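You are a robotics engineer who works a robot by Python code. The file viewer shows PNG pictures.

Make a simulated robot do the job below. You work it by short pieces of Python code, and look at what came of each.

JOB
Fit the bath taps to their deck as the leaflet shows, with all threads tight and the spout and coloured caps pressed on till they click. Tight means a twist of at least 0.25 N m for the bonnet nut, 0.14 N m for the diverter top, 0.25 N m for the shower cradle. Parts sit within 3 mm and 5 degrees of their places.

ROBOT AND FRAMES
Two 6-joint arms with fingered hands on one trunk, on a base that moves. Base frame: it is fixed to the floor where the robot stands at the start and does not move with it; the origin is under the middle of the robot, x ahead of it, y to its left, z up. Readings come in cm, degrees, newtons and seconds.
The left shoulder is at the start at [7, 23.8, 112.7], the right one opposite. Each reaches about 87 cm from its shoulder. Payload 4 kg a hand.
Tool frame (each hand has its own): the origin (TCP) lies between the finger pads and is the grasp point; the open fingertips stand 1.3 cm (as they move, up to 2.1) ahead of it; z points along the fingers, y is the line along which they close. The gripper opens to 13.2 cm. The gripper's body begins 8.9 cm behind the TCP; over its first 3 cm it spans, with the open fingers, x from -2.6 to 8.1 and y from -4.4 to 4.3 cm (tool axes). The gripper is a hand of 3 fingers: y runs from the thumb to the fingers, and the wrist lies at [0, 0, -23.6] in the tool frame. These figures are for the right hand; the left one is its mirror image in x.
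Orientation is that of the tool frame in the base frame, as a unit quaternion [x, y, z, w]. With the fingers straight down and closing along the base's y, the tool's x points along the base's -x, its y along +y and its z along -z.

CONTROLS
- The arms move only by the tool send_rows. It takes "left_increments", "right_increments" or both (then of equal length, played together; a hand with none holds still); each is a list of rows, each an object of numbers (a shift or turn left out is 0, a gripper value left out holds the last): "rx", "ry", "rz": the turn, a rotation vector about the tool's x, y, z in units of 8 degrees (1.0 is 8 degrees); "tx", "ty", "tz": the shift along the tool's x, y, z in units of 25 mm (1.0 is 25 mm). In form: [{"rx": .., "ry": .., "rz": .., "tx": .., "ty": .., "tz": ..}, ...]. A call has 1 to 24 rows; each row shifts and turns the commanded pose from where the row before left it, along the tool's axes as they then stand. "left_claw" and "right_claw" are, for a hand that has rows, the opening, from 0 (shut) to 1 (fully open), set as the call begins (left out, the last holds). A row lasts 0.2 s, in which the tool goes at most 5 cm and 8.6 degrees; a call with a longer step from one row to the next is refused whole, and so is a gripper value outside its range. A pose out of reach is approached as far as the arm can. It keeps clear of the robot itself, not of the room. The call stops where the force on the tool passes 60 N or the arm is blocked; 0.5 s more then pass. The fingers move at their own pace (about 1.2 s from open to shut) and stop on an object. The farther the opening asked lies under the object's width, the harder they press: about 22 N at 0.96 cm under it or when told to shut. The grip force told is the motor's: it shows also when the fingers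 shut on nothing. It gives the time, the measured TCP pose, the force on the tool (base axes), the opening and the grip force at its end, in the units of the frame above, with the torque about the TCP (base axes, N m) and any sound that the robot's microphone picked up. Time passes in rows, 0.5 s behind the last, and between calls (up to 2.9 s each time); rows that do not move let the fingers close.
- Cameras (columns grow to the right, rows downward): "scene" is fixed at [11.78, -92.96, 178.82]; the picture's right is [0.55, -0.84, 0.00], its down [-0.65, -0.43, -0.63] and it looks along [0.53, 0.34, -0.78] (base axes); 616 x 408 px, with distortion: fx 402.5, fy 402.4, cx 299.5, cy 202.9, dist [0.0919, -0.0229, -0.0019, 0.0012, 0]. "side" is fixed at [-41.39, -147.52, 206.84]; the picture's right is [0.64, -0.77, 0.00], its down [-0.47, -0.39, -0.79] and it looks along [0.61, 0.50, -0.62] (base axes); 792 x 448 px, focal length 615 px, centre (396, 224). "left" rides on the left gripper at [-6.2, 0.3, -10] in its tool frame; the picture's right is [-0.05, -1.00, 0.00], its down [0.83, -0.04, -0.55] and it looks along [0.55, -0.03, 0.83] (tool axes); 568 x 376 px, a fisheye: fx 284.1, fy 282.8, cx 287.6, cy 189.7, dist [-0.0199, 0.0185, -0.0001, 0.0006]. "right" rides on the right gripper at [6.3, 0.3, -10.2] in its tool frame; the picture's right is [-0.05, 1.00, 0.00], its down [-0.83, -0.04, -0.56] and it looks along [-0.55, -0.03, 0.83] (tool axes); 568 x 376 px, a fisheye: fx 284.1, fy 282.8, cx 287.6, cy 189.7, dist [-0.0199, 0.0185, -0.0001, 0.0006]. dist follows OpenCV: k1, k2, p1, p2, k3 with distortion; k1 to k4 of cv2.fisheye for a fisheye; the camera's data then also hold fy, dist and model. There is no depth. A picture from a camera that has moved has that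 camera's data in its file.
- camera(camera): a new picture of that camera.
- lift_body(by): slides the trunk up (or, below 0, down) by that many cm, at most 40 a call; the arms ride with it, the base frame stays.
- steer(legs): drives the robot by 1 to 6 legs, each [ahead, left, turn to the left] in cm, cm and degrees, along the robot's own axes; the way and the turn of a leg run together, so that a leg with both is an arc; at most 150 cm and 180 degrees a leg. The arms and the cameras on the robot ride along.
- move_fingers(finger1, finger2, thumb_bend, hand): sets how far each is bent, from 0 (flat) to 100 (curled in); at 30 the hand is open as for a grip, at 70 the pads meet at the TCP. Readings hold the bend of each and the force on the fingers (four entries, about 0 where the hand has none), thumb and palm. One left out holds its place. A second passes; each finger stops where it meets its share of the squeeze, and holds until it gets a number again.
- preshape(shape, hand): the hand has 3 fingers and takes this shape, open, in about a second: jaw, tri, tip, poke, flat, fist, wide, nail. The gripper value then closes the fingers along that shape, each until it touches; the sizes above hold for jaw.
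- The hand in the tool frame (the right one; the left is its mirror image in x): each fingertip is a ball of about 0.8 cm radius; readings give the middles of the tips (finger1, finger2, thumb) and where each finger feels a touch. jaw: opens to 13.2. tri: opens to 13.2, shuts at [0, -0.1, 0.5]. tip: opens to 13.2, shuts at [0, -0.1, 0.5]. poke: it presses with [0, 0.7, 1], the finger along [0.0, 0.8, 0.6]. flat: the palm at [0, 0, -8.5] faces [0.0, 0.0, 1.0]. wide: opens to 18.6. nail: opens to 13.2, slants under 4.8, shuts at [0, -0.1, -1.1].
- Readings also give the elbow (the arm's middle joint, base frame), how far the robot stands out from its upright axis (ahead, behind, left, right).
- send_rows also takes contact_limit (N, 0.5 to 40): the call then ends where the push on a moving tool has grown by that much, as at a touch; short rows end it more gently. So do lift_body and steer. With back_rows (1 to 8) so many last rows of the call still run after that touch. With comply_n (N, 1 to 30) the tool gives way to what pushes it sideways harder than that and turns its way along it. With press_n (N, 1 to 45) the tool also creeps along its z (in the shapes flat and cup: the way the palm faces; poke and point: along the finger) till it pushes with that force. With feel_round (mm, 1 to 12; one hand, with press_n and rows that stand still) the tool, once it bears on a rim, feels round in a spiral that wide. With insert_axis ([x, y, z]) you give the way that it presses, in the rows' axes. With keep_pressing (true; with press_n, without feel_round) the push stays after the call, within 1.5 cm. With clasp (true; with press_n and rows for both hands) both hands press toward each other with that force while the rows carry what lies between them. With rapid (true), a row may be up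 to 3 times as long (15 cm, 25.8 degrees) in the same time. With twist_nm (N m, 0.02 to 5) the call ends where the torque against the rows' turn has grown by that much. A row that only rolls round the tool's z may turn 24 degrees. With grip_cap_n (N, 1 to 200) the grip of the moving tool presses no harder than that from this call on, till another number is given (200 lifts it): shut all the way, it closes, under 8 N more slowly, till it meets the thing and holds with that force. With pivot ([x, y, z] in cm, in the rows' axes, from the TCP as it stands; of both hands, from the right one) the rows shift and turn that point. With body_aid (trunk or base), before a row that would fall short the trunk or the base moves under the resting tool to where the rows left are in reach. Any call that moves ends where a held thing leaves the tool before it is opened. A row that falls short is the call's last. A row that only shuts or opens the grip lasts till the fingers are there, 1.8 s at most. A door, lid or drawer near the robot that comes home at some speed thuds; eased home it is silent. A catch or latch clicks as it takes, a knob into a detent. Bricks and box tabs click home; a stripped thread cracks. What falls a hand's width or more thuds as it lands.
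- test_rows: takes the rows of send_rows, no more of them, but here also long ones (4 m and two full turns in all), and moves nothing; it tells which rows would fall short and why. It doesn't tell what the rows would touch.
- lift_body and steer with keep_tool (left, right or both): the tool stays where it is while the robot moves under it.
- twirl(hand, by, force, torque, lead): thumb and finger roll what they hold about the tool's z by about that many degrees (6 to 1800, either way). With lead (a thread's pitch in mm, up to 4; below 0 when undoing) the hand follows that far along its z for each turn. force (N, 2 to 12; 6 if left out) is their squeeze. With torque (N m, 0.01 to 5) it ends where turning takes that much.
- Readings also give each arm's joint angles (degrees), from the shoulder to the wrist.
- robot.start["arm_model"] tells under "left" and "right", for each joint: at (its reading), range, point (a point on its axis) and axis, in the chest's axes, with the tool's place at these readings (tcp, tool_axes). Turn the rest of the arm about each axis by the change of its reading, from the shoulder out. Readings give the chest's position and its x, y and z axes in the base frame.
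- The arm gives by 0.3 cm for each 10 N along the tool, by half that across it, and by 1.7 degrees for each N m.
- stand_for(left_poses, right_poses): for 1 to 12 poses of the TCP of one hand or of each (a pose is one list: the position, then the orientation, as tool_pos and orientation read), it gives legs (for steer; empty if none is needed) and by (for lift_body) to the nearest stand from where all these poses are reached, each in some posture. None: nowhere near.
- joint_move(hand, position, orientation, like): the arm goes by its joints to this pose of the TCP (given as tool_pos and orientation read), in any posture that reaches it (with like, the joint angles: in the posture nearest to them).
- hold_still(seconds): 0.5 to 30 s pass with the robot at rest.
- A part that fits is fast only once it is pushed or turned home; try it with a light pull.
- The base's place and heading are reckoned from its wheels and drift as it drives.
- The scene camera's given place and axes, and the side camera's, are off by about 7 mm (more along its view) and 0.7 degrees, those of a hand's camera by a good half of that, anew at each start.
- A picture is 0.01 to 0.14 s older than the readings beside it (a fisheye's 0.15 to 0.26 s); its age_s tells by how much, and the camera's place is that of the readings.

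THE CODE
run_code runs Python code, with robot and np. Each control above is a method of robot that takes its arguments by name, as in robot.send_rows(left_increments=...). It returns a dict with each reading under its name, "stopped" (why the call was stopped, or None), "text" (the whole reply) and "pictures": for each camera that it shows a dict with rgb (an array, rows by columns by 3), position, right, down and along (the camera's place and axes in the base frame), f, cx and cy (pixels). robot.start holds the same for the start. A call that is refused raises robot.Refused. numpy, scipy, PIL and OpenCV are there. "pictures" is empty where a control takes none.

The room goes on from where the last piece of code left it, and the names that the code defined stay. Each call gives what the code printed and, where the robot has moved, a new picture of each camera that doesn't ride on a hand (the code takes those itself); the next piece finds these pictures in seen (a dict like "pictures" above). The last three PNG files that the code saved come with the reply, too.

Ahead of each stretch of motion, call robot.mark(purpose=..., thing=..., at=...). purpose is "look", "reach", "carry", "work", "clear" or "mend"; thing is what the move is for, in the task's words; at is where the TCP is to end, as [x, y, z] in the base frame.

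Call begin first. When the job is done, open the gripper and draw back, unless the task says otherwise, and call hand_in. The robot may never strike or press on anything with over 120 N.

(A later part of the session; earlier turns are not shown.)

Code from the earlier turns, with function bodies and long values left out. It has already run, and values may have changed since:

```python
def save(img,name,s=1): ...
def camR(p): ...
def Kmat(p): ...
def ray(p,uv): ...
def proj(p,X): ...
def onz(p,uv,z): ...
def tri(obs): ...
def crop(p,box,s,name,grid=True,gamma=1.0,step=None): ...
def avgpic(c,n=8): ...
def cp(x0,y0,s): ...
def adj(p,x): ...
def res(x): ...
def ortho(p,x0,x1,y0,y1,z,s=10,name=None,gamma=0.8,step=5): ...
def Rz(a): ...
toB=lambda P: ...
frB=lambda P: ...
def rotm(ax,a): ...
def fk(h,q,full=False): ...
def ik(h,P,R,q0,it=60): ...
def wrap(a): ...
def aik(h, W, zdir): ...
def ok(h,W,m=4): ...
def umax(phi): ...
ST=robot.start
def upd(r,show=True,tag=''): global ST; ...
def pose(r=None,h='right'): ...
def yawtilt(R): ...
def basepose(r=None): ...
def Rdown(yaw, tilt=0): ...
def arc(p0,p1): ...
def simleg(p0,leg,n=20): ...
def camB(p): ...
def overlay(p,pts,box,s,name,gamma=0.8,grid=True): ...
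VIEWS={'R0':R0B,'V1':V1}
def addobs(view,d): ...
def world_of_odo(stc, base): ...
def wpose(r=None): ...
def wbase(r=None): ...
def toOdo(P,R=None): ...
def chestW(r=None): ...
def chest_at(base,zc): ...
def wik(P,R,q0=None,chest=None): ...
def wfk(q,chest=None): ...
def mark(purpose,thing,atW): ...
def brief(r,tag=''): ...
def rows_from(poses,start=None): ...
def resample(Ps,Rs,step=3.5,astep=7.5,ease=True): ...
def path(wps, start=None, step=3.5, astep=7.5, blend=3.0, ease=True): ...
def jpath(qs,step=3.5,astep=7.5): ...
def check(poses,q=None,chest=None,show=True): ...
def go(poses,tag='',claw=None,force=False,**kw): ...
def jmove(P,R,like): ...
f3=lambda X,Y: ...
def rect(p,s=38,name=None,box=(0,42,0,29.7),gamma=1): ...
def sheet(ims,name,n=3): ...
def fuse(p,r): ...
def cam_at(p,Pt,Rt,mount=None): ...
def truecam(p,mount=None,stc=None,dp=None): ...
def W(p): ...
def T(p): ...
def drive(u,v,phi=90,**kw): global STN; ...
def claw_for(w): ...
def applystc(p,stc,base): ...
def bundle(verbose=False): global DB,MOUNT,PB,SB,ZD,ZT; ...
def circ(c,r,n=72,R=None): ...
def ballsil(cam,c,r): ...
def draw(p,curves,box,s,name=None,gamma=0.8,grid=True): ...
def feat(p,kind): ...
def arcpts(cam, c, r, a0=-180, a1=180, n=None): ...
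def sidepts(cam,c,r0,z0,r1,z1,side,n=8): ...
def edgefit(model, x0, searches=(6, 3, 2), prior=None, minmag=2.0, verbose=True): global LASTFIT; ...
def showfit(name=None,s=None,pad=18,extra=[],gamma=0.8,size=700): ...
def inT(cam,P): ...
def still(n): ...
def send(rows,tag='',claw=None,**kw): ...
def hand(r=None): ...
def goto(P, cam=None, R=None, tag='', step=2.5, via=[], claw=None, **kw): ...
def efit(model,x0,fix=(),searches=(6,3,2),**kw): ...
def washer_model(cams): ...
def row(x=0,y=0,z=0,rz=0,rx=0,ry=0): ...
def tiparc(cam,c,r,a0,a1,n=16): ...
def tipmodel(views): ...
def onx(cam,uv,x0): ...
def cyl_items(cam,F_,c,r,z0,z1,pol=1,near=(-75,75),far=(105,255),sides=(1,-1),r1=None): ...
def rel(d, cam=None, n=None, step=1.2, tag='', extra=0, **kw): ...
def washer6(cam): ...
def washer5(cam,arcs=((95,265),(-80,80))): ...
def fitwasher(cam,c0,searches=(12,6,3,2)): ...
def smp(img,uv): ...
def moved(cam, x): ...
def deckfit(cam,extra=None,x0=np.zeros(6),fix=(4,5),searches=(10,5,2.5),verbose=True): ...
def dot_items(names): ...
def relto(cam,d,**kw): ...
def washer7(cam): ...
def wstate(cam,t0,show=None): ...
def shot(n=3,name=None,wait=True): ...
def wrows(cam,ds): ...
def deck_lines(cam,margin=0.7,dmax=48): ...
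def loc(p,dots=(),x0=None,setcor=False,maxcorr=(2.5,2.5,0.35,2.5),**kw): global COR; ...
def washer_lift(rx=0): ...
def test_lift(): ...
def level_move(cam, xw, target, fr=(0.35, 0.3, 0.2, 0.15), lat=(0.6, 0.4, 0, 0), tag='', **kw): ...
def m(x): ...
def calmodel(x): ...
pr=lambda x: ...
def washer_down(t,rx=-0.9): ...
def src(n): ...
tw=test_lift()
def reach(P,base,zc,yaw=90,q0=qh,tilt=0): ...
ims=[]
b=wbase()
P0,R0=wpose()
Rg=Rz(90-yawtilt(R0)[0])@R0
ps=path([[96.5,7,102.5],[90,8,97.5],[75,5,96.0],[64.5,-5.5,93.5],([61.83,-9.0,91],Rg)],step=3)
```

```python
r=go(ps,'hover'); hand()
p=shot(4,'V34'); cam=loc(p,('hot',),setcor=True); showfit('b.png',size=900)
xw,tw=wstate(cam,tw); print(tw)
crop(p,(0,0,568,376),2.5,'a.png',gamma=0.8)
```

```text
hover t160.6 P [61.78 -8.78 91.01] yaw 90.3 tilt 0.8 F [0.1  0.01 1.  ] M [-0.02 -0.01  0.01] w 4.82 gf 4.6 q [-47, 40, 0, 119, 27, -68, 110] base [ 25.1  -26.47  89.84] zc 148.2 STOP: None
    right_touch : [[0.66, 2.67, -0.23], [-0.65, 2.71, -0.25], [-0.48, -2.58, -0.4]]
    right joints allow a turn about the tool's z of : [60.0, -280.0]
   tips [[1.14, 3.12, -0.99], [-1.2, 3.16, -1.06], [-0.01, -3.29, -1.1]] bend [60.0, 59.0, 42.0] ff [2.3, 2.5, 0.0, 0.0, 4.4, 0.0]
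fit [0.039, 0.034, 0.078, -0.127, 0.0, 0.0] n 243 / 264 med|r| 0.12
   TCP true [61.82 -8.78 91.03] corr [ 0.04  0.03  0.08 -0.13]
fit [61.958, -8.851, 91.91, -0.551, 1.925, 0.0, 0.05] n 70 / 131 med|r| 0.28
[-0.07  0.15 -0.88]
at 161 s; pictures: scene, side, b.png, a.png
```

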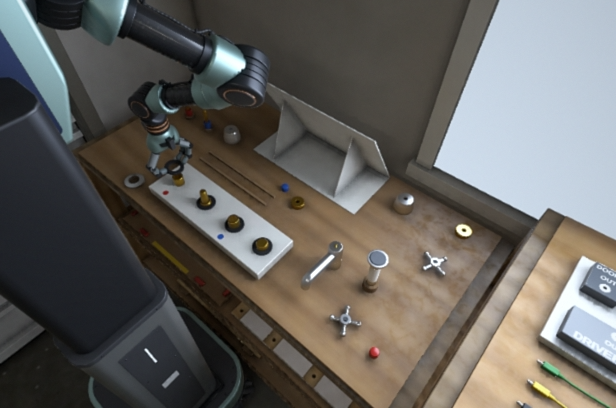

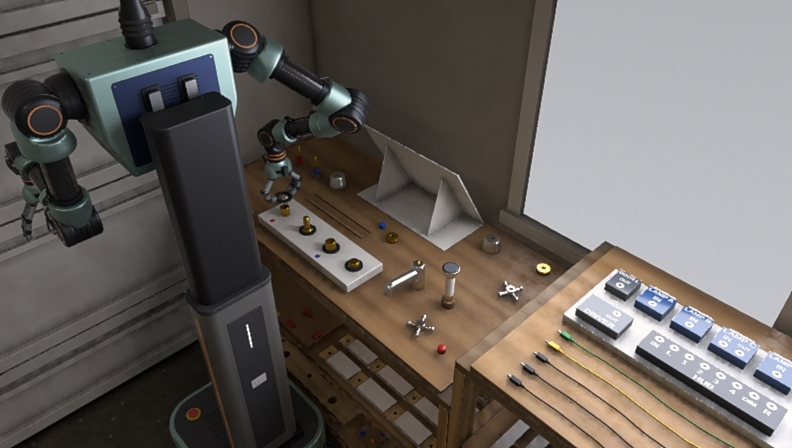

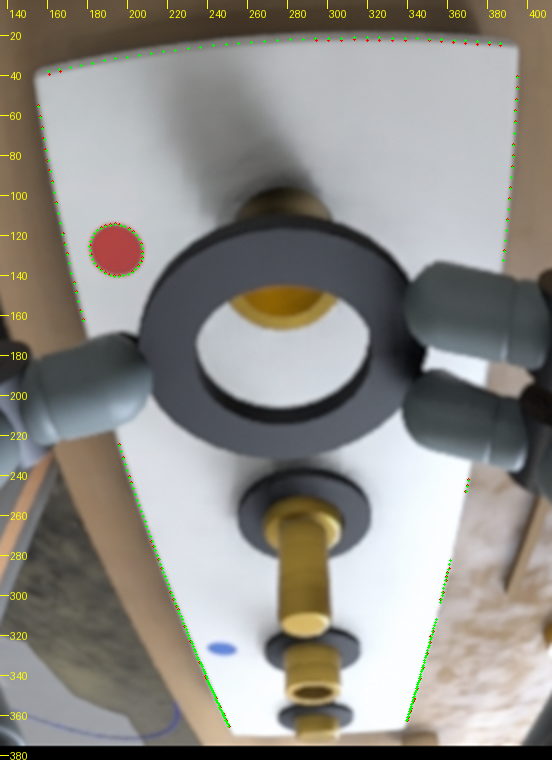

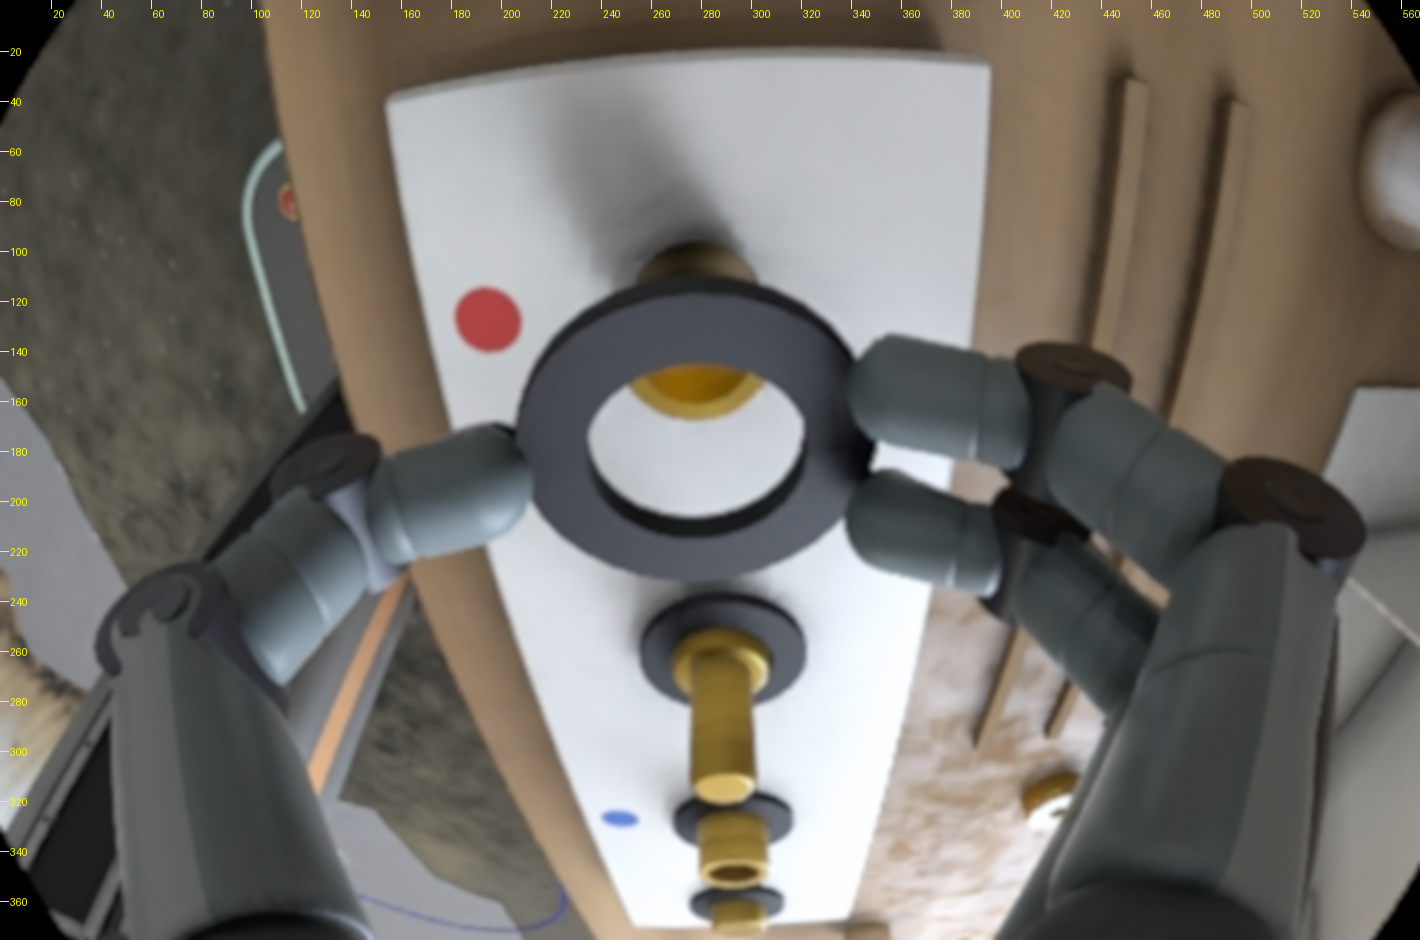

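```python
xw=efit(washer7(cam),np.r_[cam['Pt']+cam['Rt']@tw,4,0,0.0,0.05],fix=[5,6],searches=(9,6,4,3,2)); tw=inT(cam,xw[:3]); print(tw)
showfit('a.png',size=900)
```

```text
fit [61.944, -8.896, 91.598, 6.193, 2.712, 0.0, 0.05] n 123 / 131 med|r| 0.19
[-0.12  0.13 -0.57]
at 161 s; pictures: a.png
```

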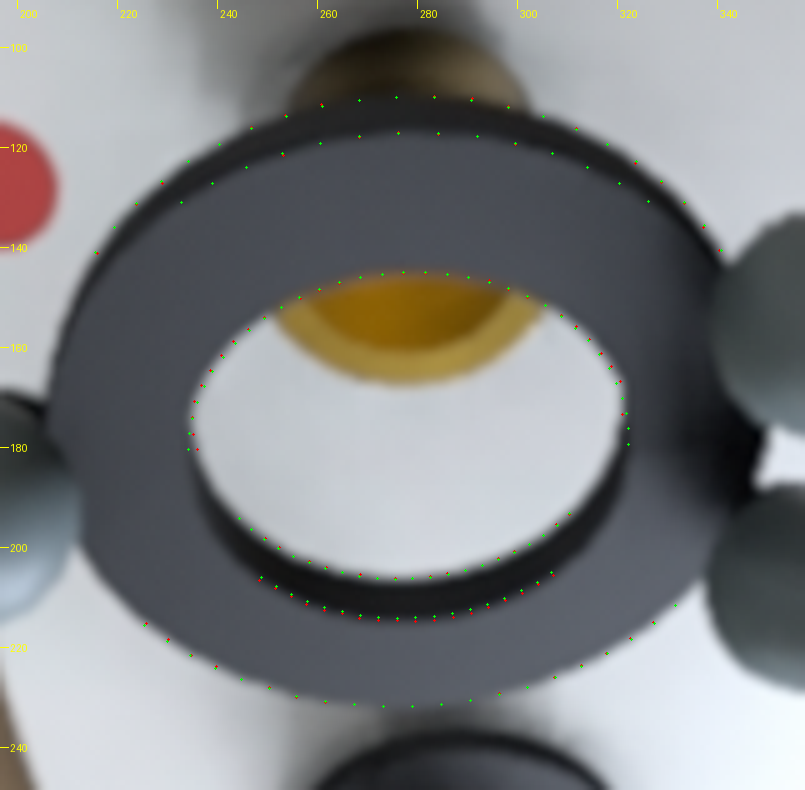

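```python
r=level_move(cam,xw,[61.83,-9.03,87.4+0.48+0.5],tag='level'); hand()
p=shot(4,'V35'); cam=loc(p,('hot',))
xw=efit(washer7(cam),np.r_[cam['Pt']+cam['Rt']@tw,0,0,0.0,0.05],fix=[5,6],searches=(8,5,3,2)); tw=inT(cam,xw[:3]); print(tw)
showfit('a.png',size=900,extra=[(proj(cam,arcpts(cam,[61.83,-9.03,87.4],1.58)[0]),1),(proj(cam,arcpts(cam,[61.83,-9.03,87.4],1.16)[0]),2)])
```

```text
level t162.3 P [61.61 -8.93 87.63] yaw 90.0 tilt 7.2 F [0.07 1.02 0.2 ] M [-0.03 -0.    0.  ] w 4.72 gf 4.9 q [-39, 28, 0, 112, 20, -77, 101] base [ 25.1  -26.35  89.71] zc 148.2 STOP: None
    right_touch : [[0.7, 2.67, -0.33], [-0.7, 2.71, -0.2], [-0.23, -2.6, -0.45]]
    right joints allow a turn about the tool's z of : [70.0, -270.0]
   tips [[1.13, 3.07, -1.05], [-1.2, 3.16, -1.06], [-0.01, -3.29, -1.1]] bend [60.0, 60.0, 42.0] ff [2.3, 3.0, 0.0, 0.0, 4.9, 0.0]
fit [0.014, -0.02, 0.128, -0.044, 0.0, 0.0] n 212 / 212 med|r| 0.10
   TCP true [61.71 -8.94 87.74] corr [ 0.01 -0.02  0.13 -0.04]
fit [61.782, -9.0, 88.346, 0.921, -1.305, 0.0, 0.05] n 119 / 131 med|r| 0.20
[-0.13  0.12 -0.59]
at 163 s; pictures: scene, side, a.png
```

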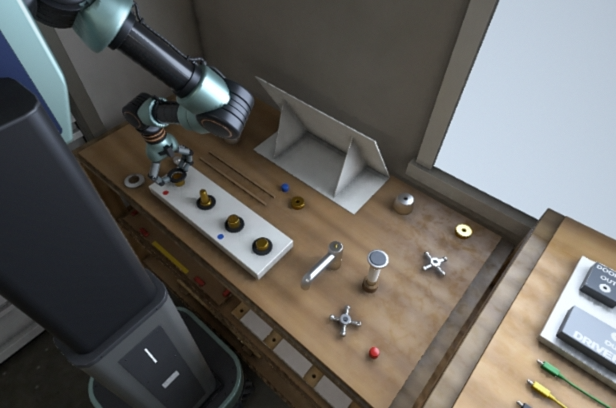

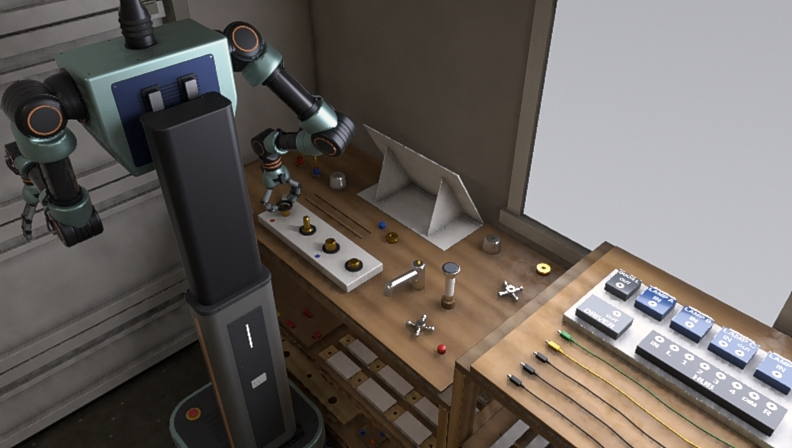

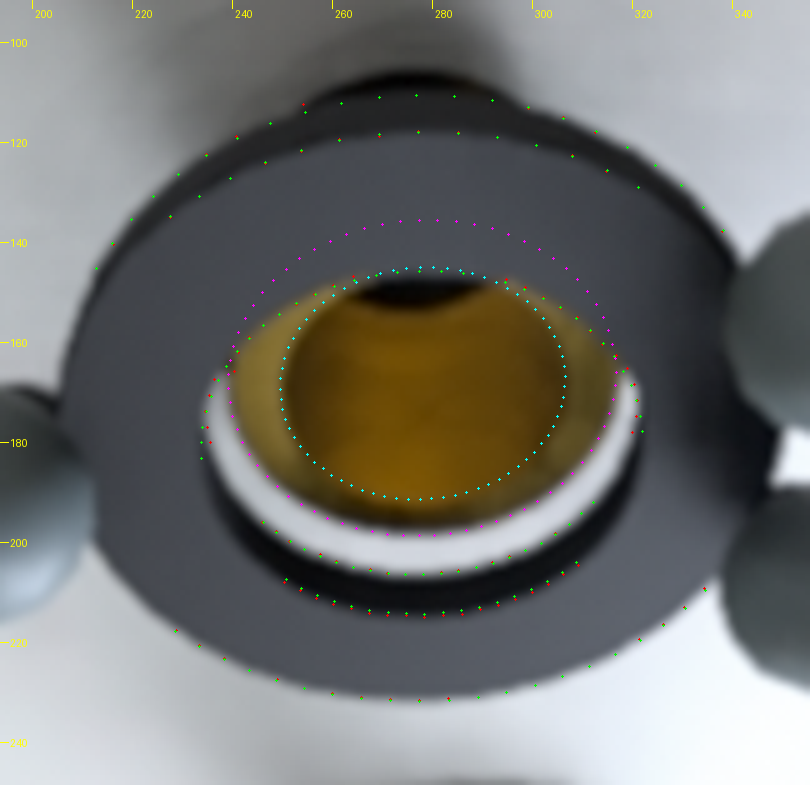

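```python
ds=[[0.05,-0.03,-0.25],[0,0,-0.25],[0,0,-0.25],[0,0,-0.3]]+[[0,0,-0.4]]*4+[[0,0,-0.35],[0,0,-0.3]]
r=send(wrows(cam,ds),'down',contact_limit=2.5); hand()
p=shot(3,wait=False); cam=loc(p,('hot',)); crop(p,(150,60,420,270),4,'a.png')
```

```text
down t165.5 P [61.64 -8.93 84.51] yaw 90.0 tilt 7.0 F [0.37 1.86 0.1 ] M [0.03 0.02 0.02] w 4.81 gf 4.6 q [-36, 24, 0, 105, 18, -74, 97] base [ 25.1  -26.34  89.71] zc 148.1 STOP: stopped in row 10 (right hand): the force on the tool changed by as much as was asked; the commanded pose now lies on the row's line, as far along as the tool got
    right_touch : [[0.69, 2.73, -0.43], [-0.62, 2.73, -0.27], [-0.26, -2.61, -0.44]]
    right joints allow a turn about the tool's z of : [70.0, -270.0]
    stopped in row 10 (right hand) : the force on the tool changed by as much as was asked; the commanded pose now lies on the row's line, as far along as the tool got
   tips [[1.13, 3.07, -1.05], [-1.19, 3.09, -1.09], [-0.01, -3.29, -1.1]] bend [60.0, 60.0, 42.0] ff [2.3, 2.5, 0.0, 0.1, 5.3, 0.0]
fit [0.044, -1.048, 0.065, -0.021, 0.0, 0.0] n 149 / 168 med|r| 0.11
   TCP true [ 61.76 -10.03  84.5 ] corr [ 0.04 -1.05  0.06 -0.02]
at 166 s; pictures: scene, side, a.png
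```

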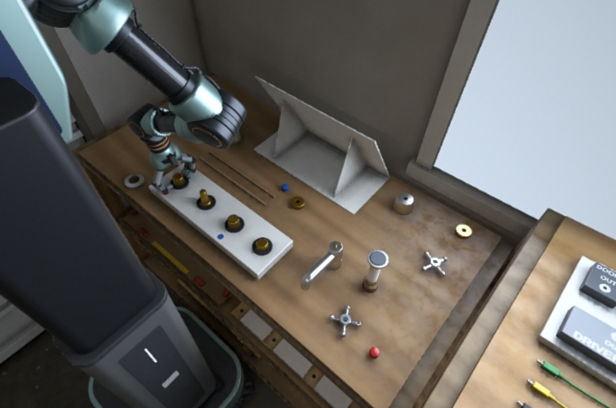

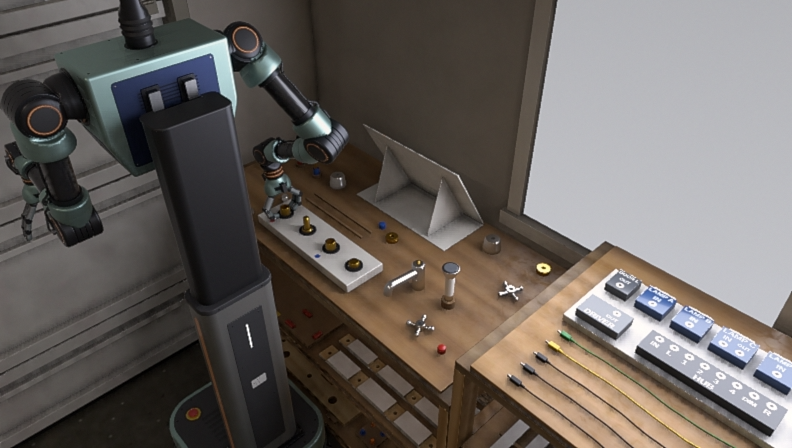

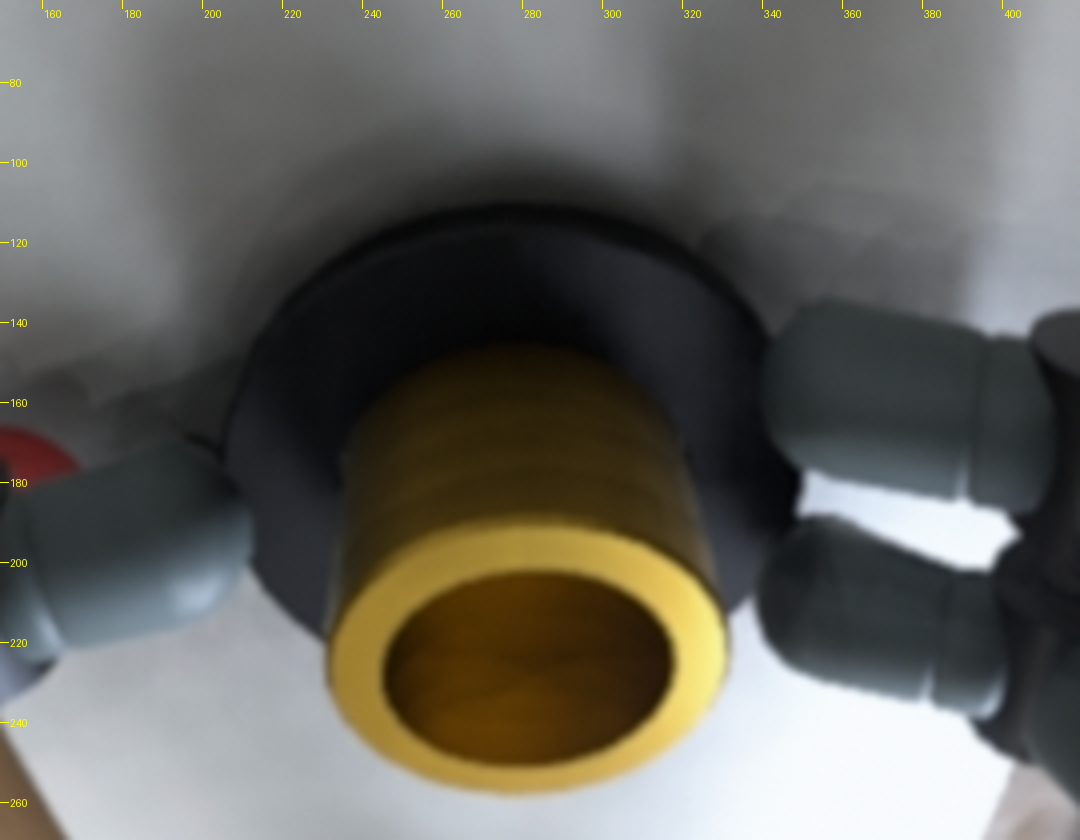

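```python
cam=W(p)
mark('clear','washer',[61.7,-8.9,90])
r=send(wrows(cam,[[0,0,.3],[0,0,.3],[0,0,.8]]),'release',claw=claw_for(5.6)); hand()
p=shot(2,wait=False); crop(p,(150,60,420,270),3,'b.png')
mark('reach','red cartridge',[85.9,15.65,84.3])
P0,R0=wpose()
ps=path([P0+[0,0,5.5],[68,-2,93.5],([85.9,15.75,93.5],90,0)],step=3.5)
check(ps)
```

```text
release t166.6 P [61.64 -9.   85.88] yaw 90.0 tilt 7.0 F [ 0.62 -0.12  0.  ] M [0.03 0.   0.  ] w 5.46 gf 0.0 q [-38, 26, 0, 108, 19, -75, 99] base [ 25.1  -26.35  89.71] zc 148.1 STOP: None
    right joints allow a turn about the tool's z of : [70.0, -270.0]
   tips [[1.19, 3.55, -0.51], [-1.2, 3.63, -0.49], [0.03, -3.54, -0.58]] bend [55.0, 55.0, 42.0] ff [0.0, 0.0, 0.0, 0.0, 0.0, 0.0]
check n 13 err 0.01 qmin [-42.  29.  52.  21. -78.  64.] qmax [ 16.  52. 117.  49. -74. 109.] qend [ 16.  43.  52.  43. -77.  64.] elbow zmin 124
at 167 s; pictures: scene, side, b.png
```

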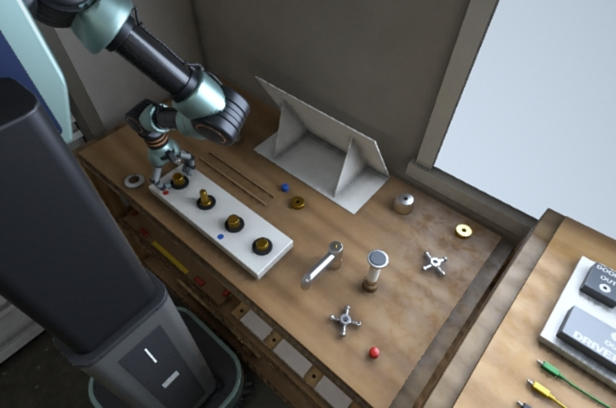

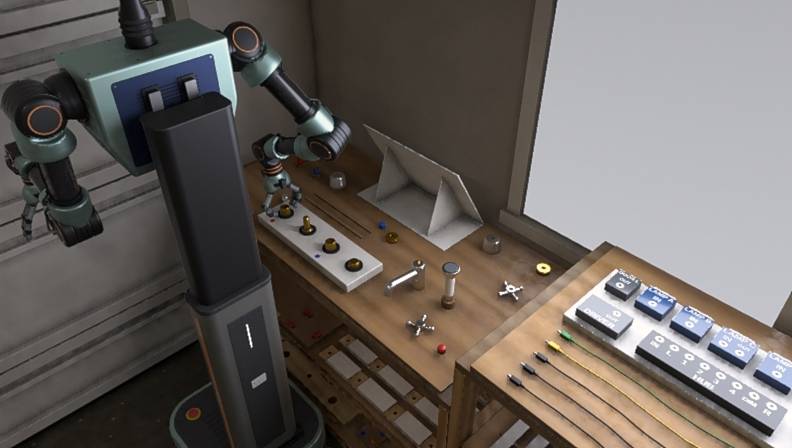

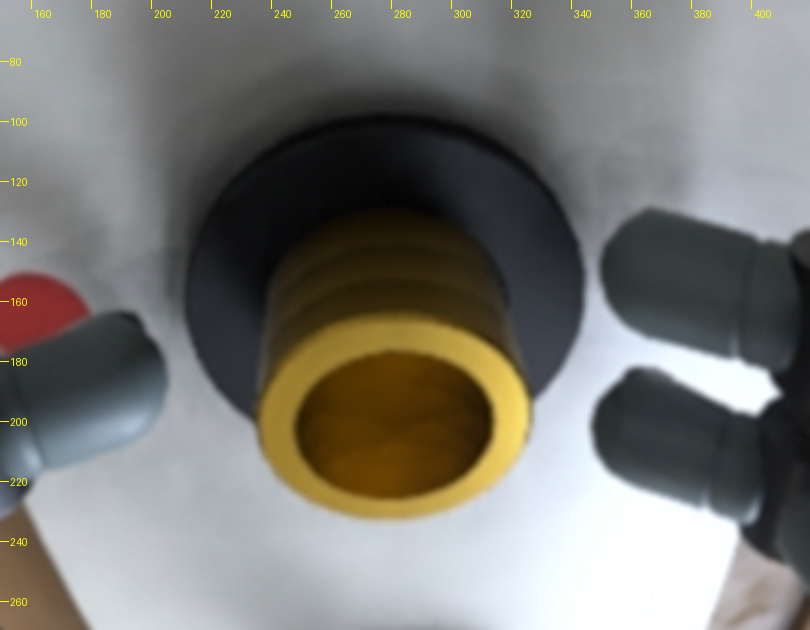

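```python
r=go(ps,'hover')
p=shot(5,'V36'); cam=W(p)
crop(p,(0,0,568,376),2.5,'a.png',gamma=0.8)
crop(p,(230,70,330,190),8,'b.png',gamma=0.7)
```

```text
hover t169.7 P [85.99 15.8  93.34] yaw 89.9 tilt 0.5 F [-0.72  0.11  0.3 ] M [ 0.   -0.01 -0.04] w 5.49 gf 0.0 q [16, 43, 0, 52, 42, -78, 64] base [ 25.1  -26.35  89.71] zc 148.0 STOP: None
    right joints allow a turn about the tool's z of : [100.0, -230.0]
at 170 s; pictures: scene, side, a.png, b.png
```

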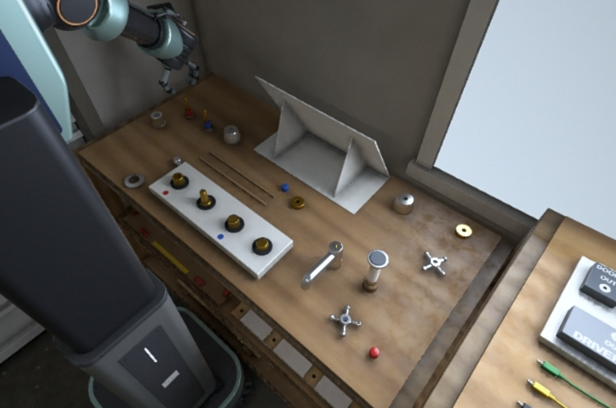

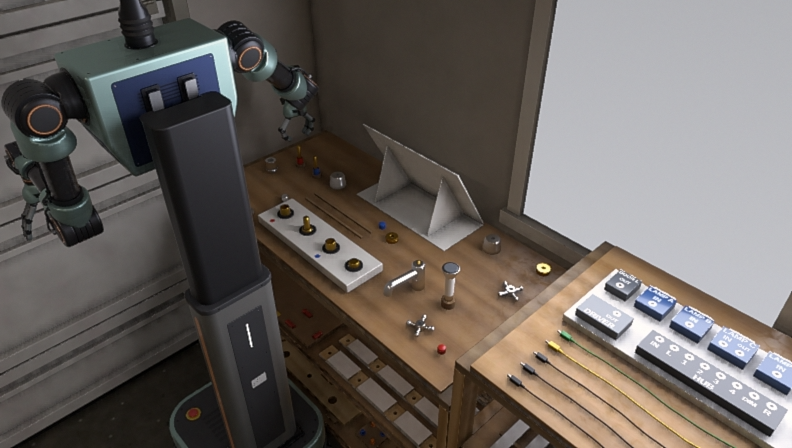

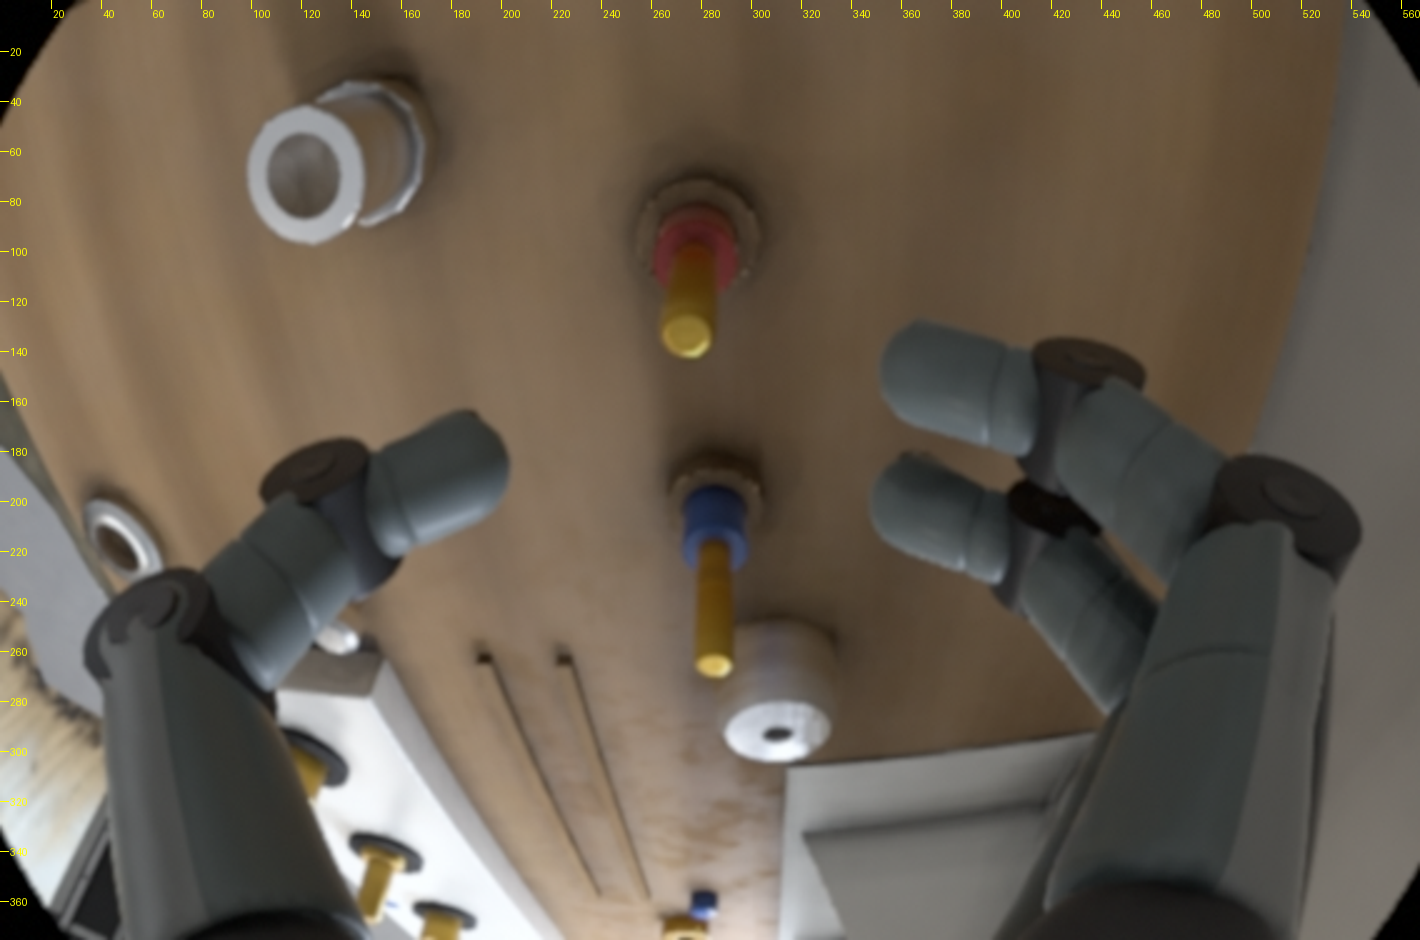

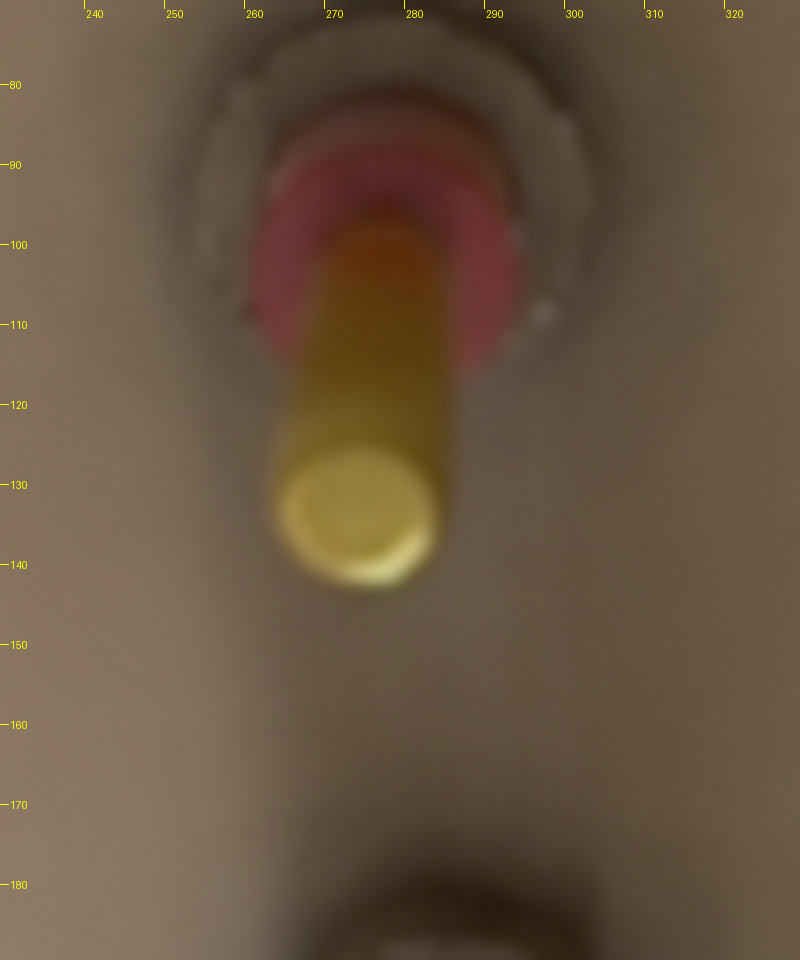

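```python
cam=W(VIEWS['V36'])
Frgb=feat(cam,'rgb')
def cartmodel(x):
    # x: ur,vr,ub,vb, rb,zb, rs,zs
    out=[]
    for c in (x[0:2],x[2:4]):
        out+=[(cam,Frgb,sidepts(cam,c,x[4],82.6,x[4],x[5],s,5),0) for s in (1,-1)]
        out+=[(cam,Frgb,arcpts(cam,[c[0],c[1],x[5]],x[4],a0,a1),0) for a0,a1 in ((90,135),(-135,-90))]
        out+=[(cam,Frgb,sidepts(cam,c,x[6],x[5]+1.5,x[6],x[7]-0.3,s,8),0) for s in (1,-1)]
        out+=[(cam,Frgb,arcpts(cam,[c[0],c[1],x[5]],x[6],-60,60),0)]
        out+=[(cam,Frgb,arcpts(cam,[c[0],c[1],x[7]-0.05],x[6]-0.04,110,250),0)]
    return out
print(onz(cam,(274,133),89.55),onz(cam,(285,265.5),89.55))
a=onz(cam,(274,133),89.55); b=onz(cam,(285,265.5),89.55)
x=efit(cartmodel,[a[0],a[1],b[0],b[1],1.1,84.3,0.5,89.55],fix=[7],searches=(6,4,3,2))
ims=showfit(None)
cv=[(l[2],5) for l in LASTFIT]+[(l[1],0) for l in LASTFIT]
for c in (x[0:2],x[2:4]):
    cv+=[(proj(cam,arcpts(cam,[c[0],c[1],z],r)[0]),k) for z,r,k in ((82.1,1.75,1),(81.3,1.75,2))]
sheet([draw(cam,cv,(235,60,325,150),9,gamma=0.7),draw(cam,cv,(240,180,330,280),9,gamma=0.7)],'a.png')
```

```text
[85.89 15.8  89.55] [85.89  5.52 89.55]
fit [85.916, 15.782, 85.907, 5.476, 1.145, 84.338, 0.579, 89.55] n 182 / 192 med|r| 0.23
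at 170 s; pictures: a.png
```

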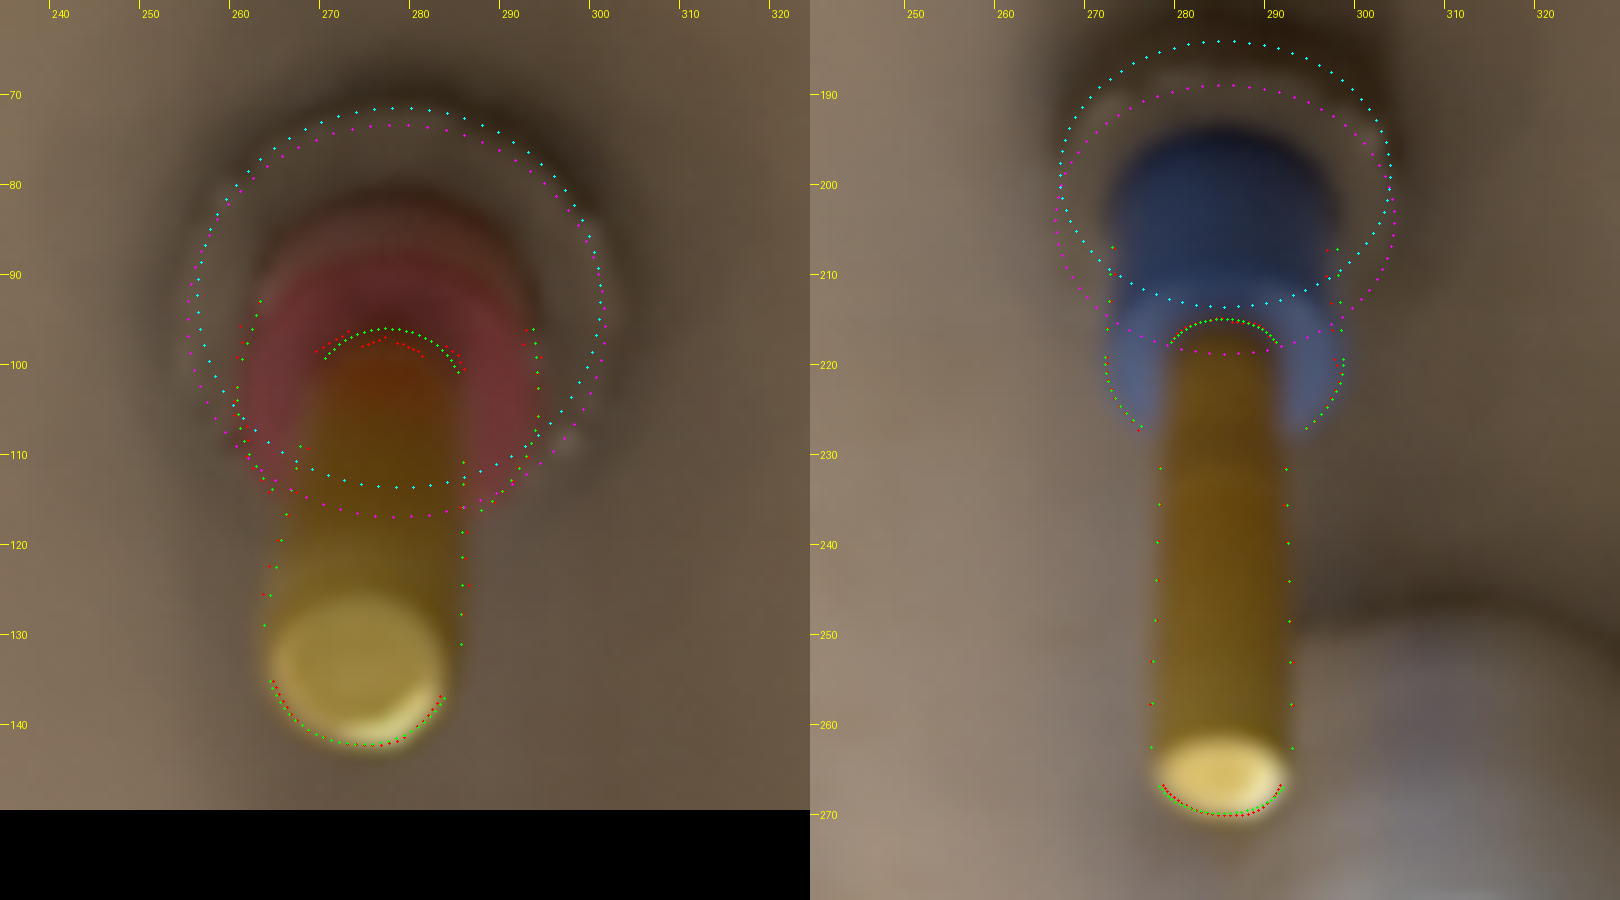

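```python
cam=W(VIEWS['V36'])
r=goto([85.77,15.82,83.0],cam,Rdown(90),'down',step=2.0,claw=claw_for(4.2)); hand()
p=shot(4,'V37'); cam2=W(p)
crop(p,(150,100,420,376),4,'a.png',gamma=0.7)
```

```text
check n 7 err 2.65 qmin [ 17.  34.  12.  34. -76.  48.] qmax [ 35.  42.  49.  41. -58.  63.] qend [ 28.  34.  22.  35. -60.  51.] elbow zmin 126
Traceback (most recent call last):
  File "code98", line 2, in <module>
    r=goto([85.77,15.82,83.0],cam,Rdown(90),'down',step=2.0,claw=claw_for(4.2)); hand()
  File "code26", line 14, in goto
    if e>0.3: check(ps); raise RuntimeError('not reachable')
                         ^^^^^^^^^^^^^^^^^^^^^^^^^^^^^^^^^^^
RuntimeError: not reachable
at 170 s; pictures: none, as the robot has not moved
```

```python
b=wbase()
for zc in (145,144,143.5,143,142):
    e,q=reach([85.77,15.82,82.9],b,zc,q0=ST['right_joint angles']); e2,q2=reach([61.7,-9.03,91.5],b,zc); e3,q3=reach([85.77,5.5,82.9],b,zc,q0=ST['right_joint angles'])
    print(zc,round(e,2),q.round(),round(e2,2),q2.round(),q3.round())
```

```text
145 0.17 [ 37.  35.   0.   9.  33. -56.  47.] 0.0 [-53.  53.   0. 126.  33. -64. 121.] [ -3.  45.   0.  56.  52. -64.  63.]
144 0.0 [ 29.  36.   0.  23.  35. -63.  52.] 0.0 [-55.  58.   0. 128.  33. -63. 125.] [ -5.  46.   0.  59.  53. -65.  65.]
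143.5 0.0 [ 27.  37.   0.  27.  36. -65.  54.] 0.0 [-56.  61.   0. 129.  34. -62. 128.] [ -6.  47.   0.  60.  53. -65.  66.]
143 0.01 [ 25.  37.   0.  31.  37. -66.  55.] 0.0 [-57.  64.   0. 129.  34. -61. 131.] [ -7.  48.   0.  61.  54. -65.  67.]
142 0.0 [ 23.  38.   0.  36.  38. -69.  57.] 0.0 [-60.  72.   0. 131.  35. -57. 138.] [ -8.  49.   0.  64.  55. -66.  68.]
at 170 s; pictures: none, as the robot has not moved
```

```python
r=upd(robot.lift_body(by=-4.3),tag='trunk')
p=shot(4,'V37'); camb=W(p)
r=goto([85.77,15.82,83.0],camb,Rdown(90),'down',step=1.6,claw=claw_for(4.2)); hand()
p=shot(4,'V38'); cam2=W(p)
crop(p,(150,100,420,376),4,'a.png',gamma=0.7)
```

```text
trunk t171.3 P [86.01 15.79 89.14] yaw 89.9 tilt 0.6 F [ 0.42 -0.15 -0.3 ] M [0.02 0.05 0.01] w 5.49 gf 0.2 q [15, 43, 0, 52, 42, -78, 64] base [ 25.1  -26.35  89.71] zc 143.8 STOP: None
down t173.8 P [85.77 15.86 83.21] yaw 89.9 tilt 0.1 F [ 0.52 -0.13  0.5 ] M [-0.01  0.05 -0.01] w 4.12 gf 0.1 q [25, 37, 0, 31, 37, -66, 55] base [ 25.1  -26.35  89.71] zc 143.8 STOP: None
    right joints allow a turn about the tool's z of : [110.0, -220.0]
   tips [[1.19, 2.85, -1.04], [-1.21, 2.84, -1.11], [0.06, -3.03, -1.14]] bend [61.0, 61.0, 44.0] ff [0.0, 0.0, 0.0, 0.0, 0.1, 0.1]
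at 174 s; pictures: scene, side, a.png
```

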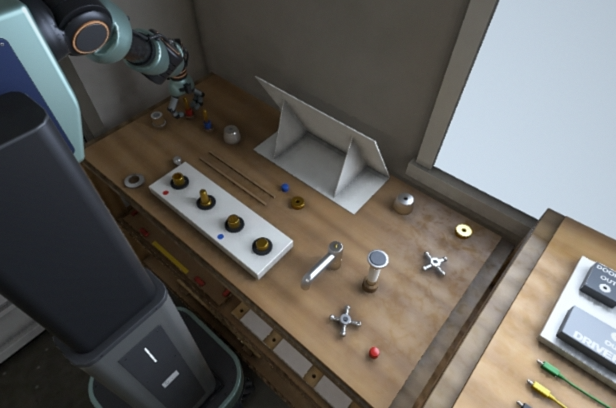

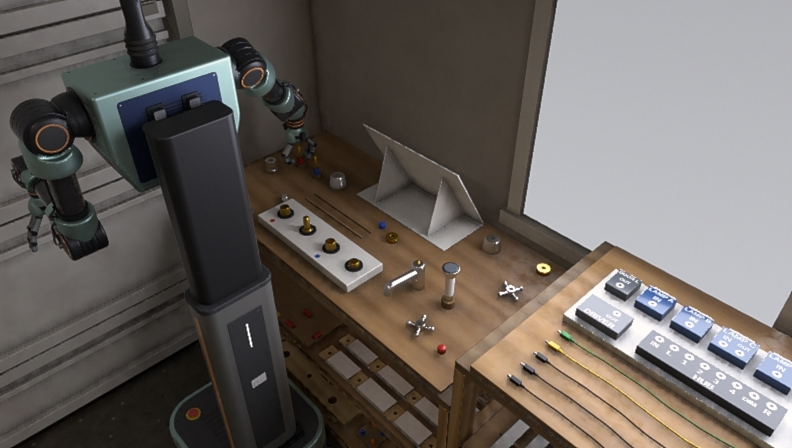

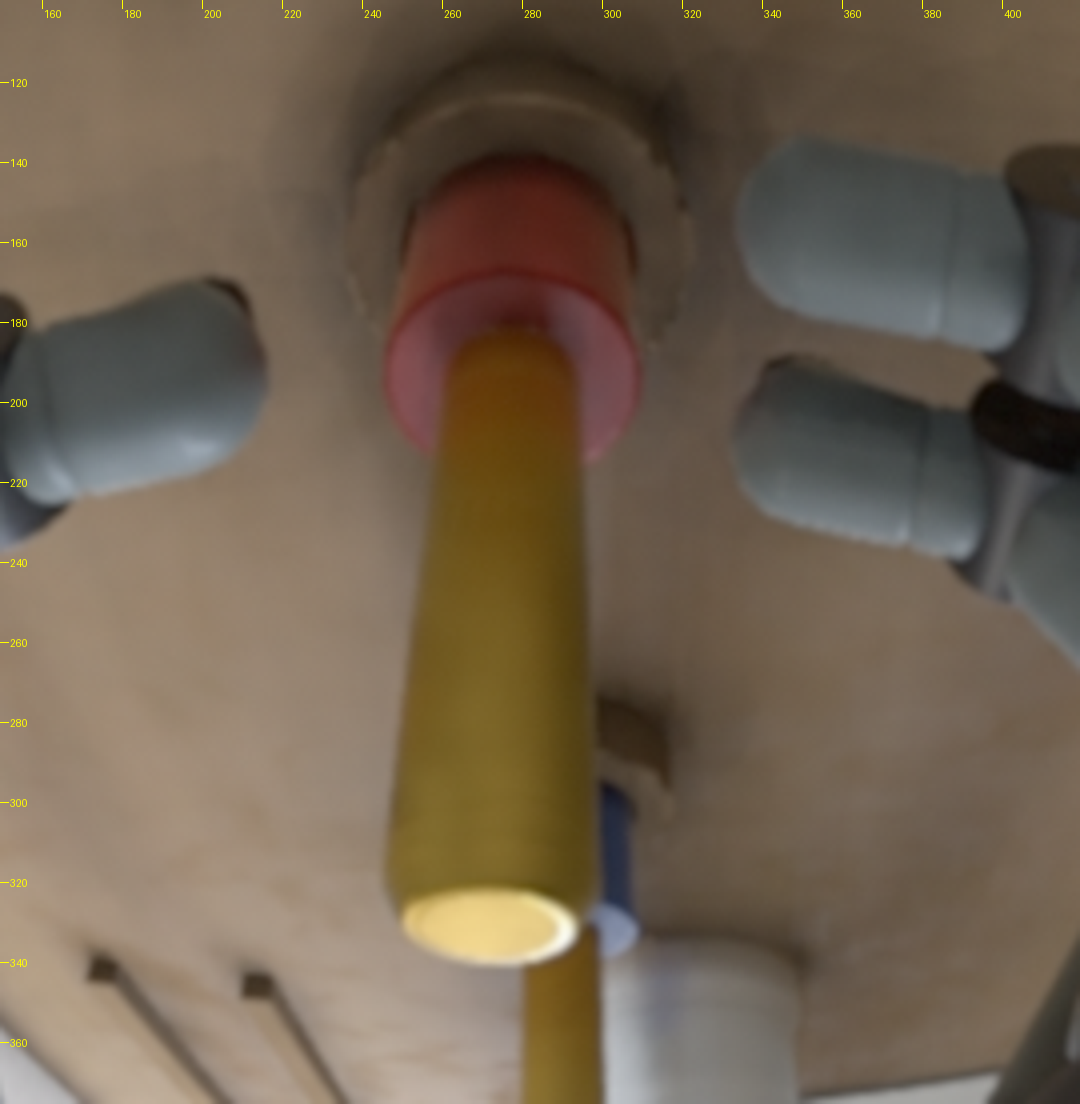

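```python
cams=[W(VIEWS[k]) for k in ('V36','V37','V38')]
def cm(x):
    # u,v, rb,zb, rs,zs, rtop, du0,du1
    out=[]
    for i,cam in enumerate(cams):
        c=x[0:2]+([x[7+i],0] if i<2 else [0,0]); F_=cam['rgb']
        out+=[(cam,F_,arcpts(cam,[c[0],c[1],x[3]],x[2],a0,a1),0) for a0,a1 in ((80,130),(-130,-80))]
        if i==2:
            out+=[(cam,F_,sidepts(cam,c,x[2],83.2,x[2],x[3]-0.2,s,5),0) for s in (1,-1)]
            out+=[(cam,F_,arcpts(cam,[c[0],c[1],x[3]],x[4],-60,60),0)]
        out+=[(cam,F_,sidepts(cam,c,x[4],x[3]+1.5,x[4],x[5]-0.5,s,8),0) for s in (1,-1)]
        out+=[(cam,F_,arcpts(cam,[c[0],c[1],x[5]],x[6],a0,a1),0) for a0,a1 in ((120,240),(-50,50))]
    return out
X,e=tri([(cams[0],(274,134)),(cams[2],(272,331))]); print(X,e)
X2,e=tri([(cams[0],(277.5,103)),(cams[2],(277.5,193))]); print(X2,e)
x=efit(cm,[X[0],X[1],1.13,X2[2],0.57,X[2],0.48,0,0],searches=(6,4,3,2)); showfit('a.png',size=640)
print('body top in tool',inT(cams[2],[x[0],x[1],x[3]]))
```

```text
[85.93 15.89 89.91] [array([0.4, 0. ]), array([-0.8, -0. ])]
[85.94 15.99 84.78] [array([0., 0.]), array([-0.1, -0. ])]
fit [85.944, 15.88, 1.103, 84.789, 0.589, 89.929, 0.459, -0.005, -0.007] n 269 / 274 med|r| 0.22
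body top in tool [ 0.03  0.15 -1.63]
at 174 s; pictures: a.png
```

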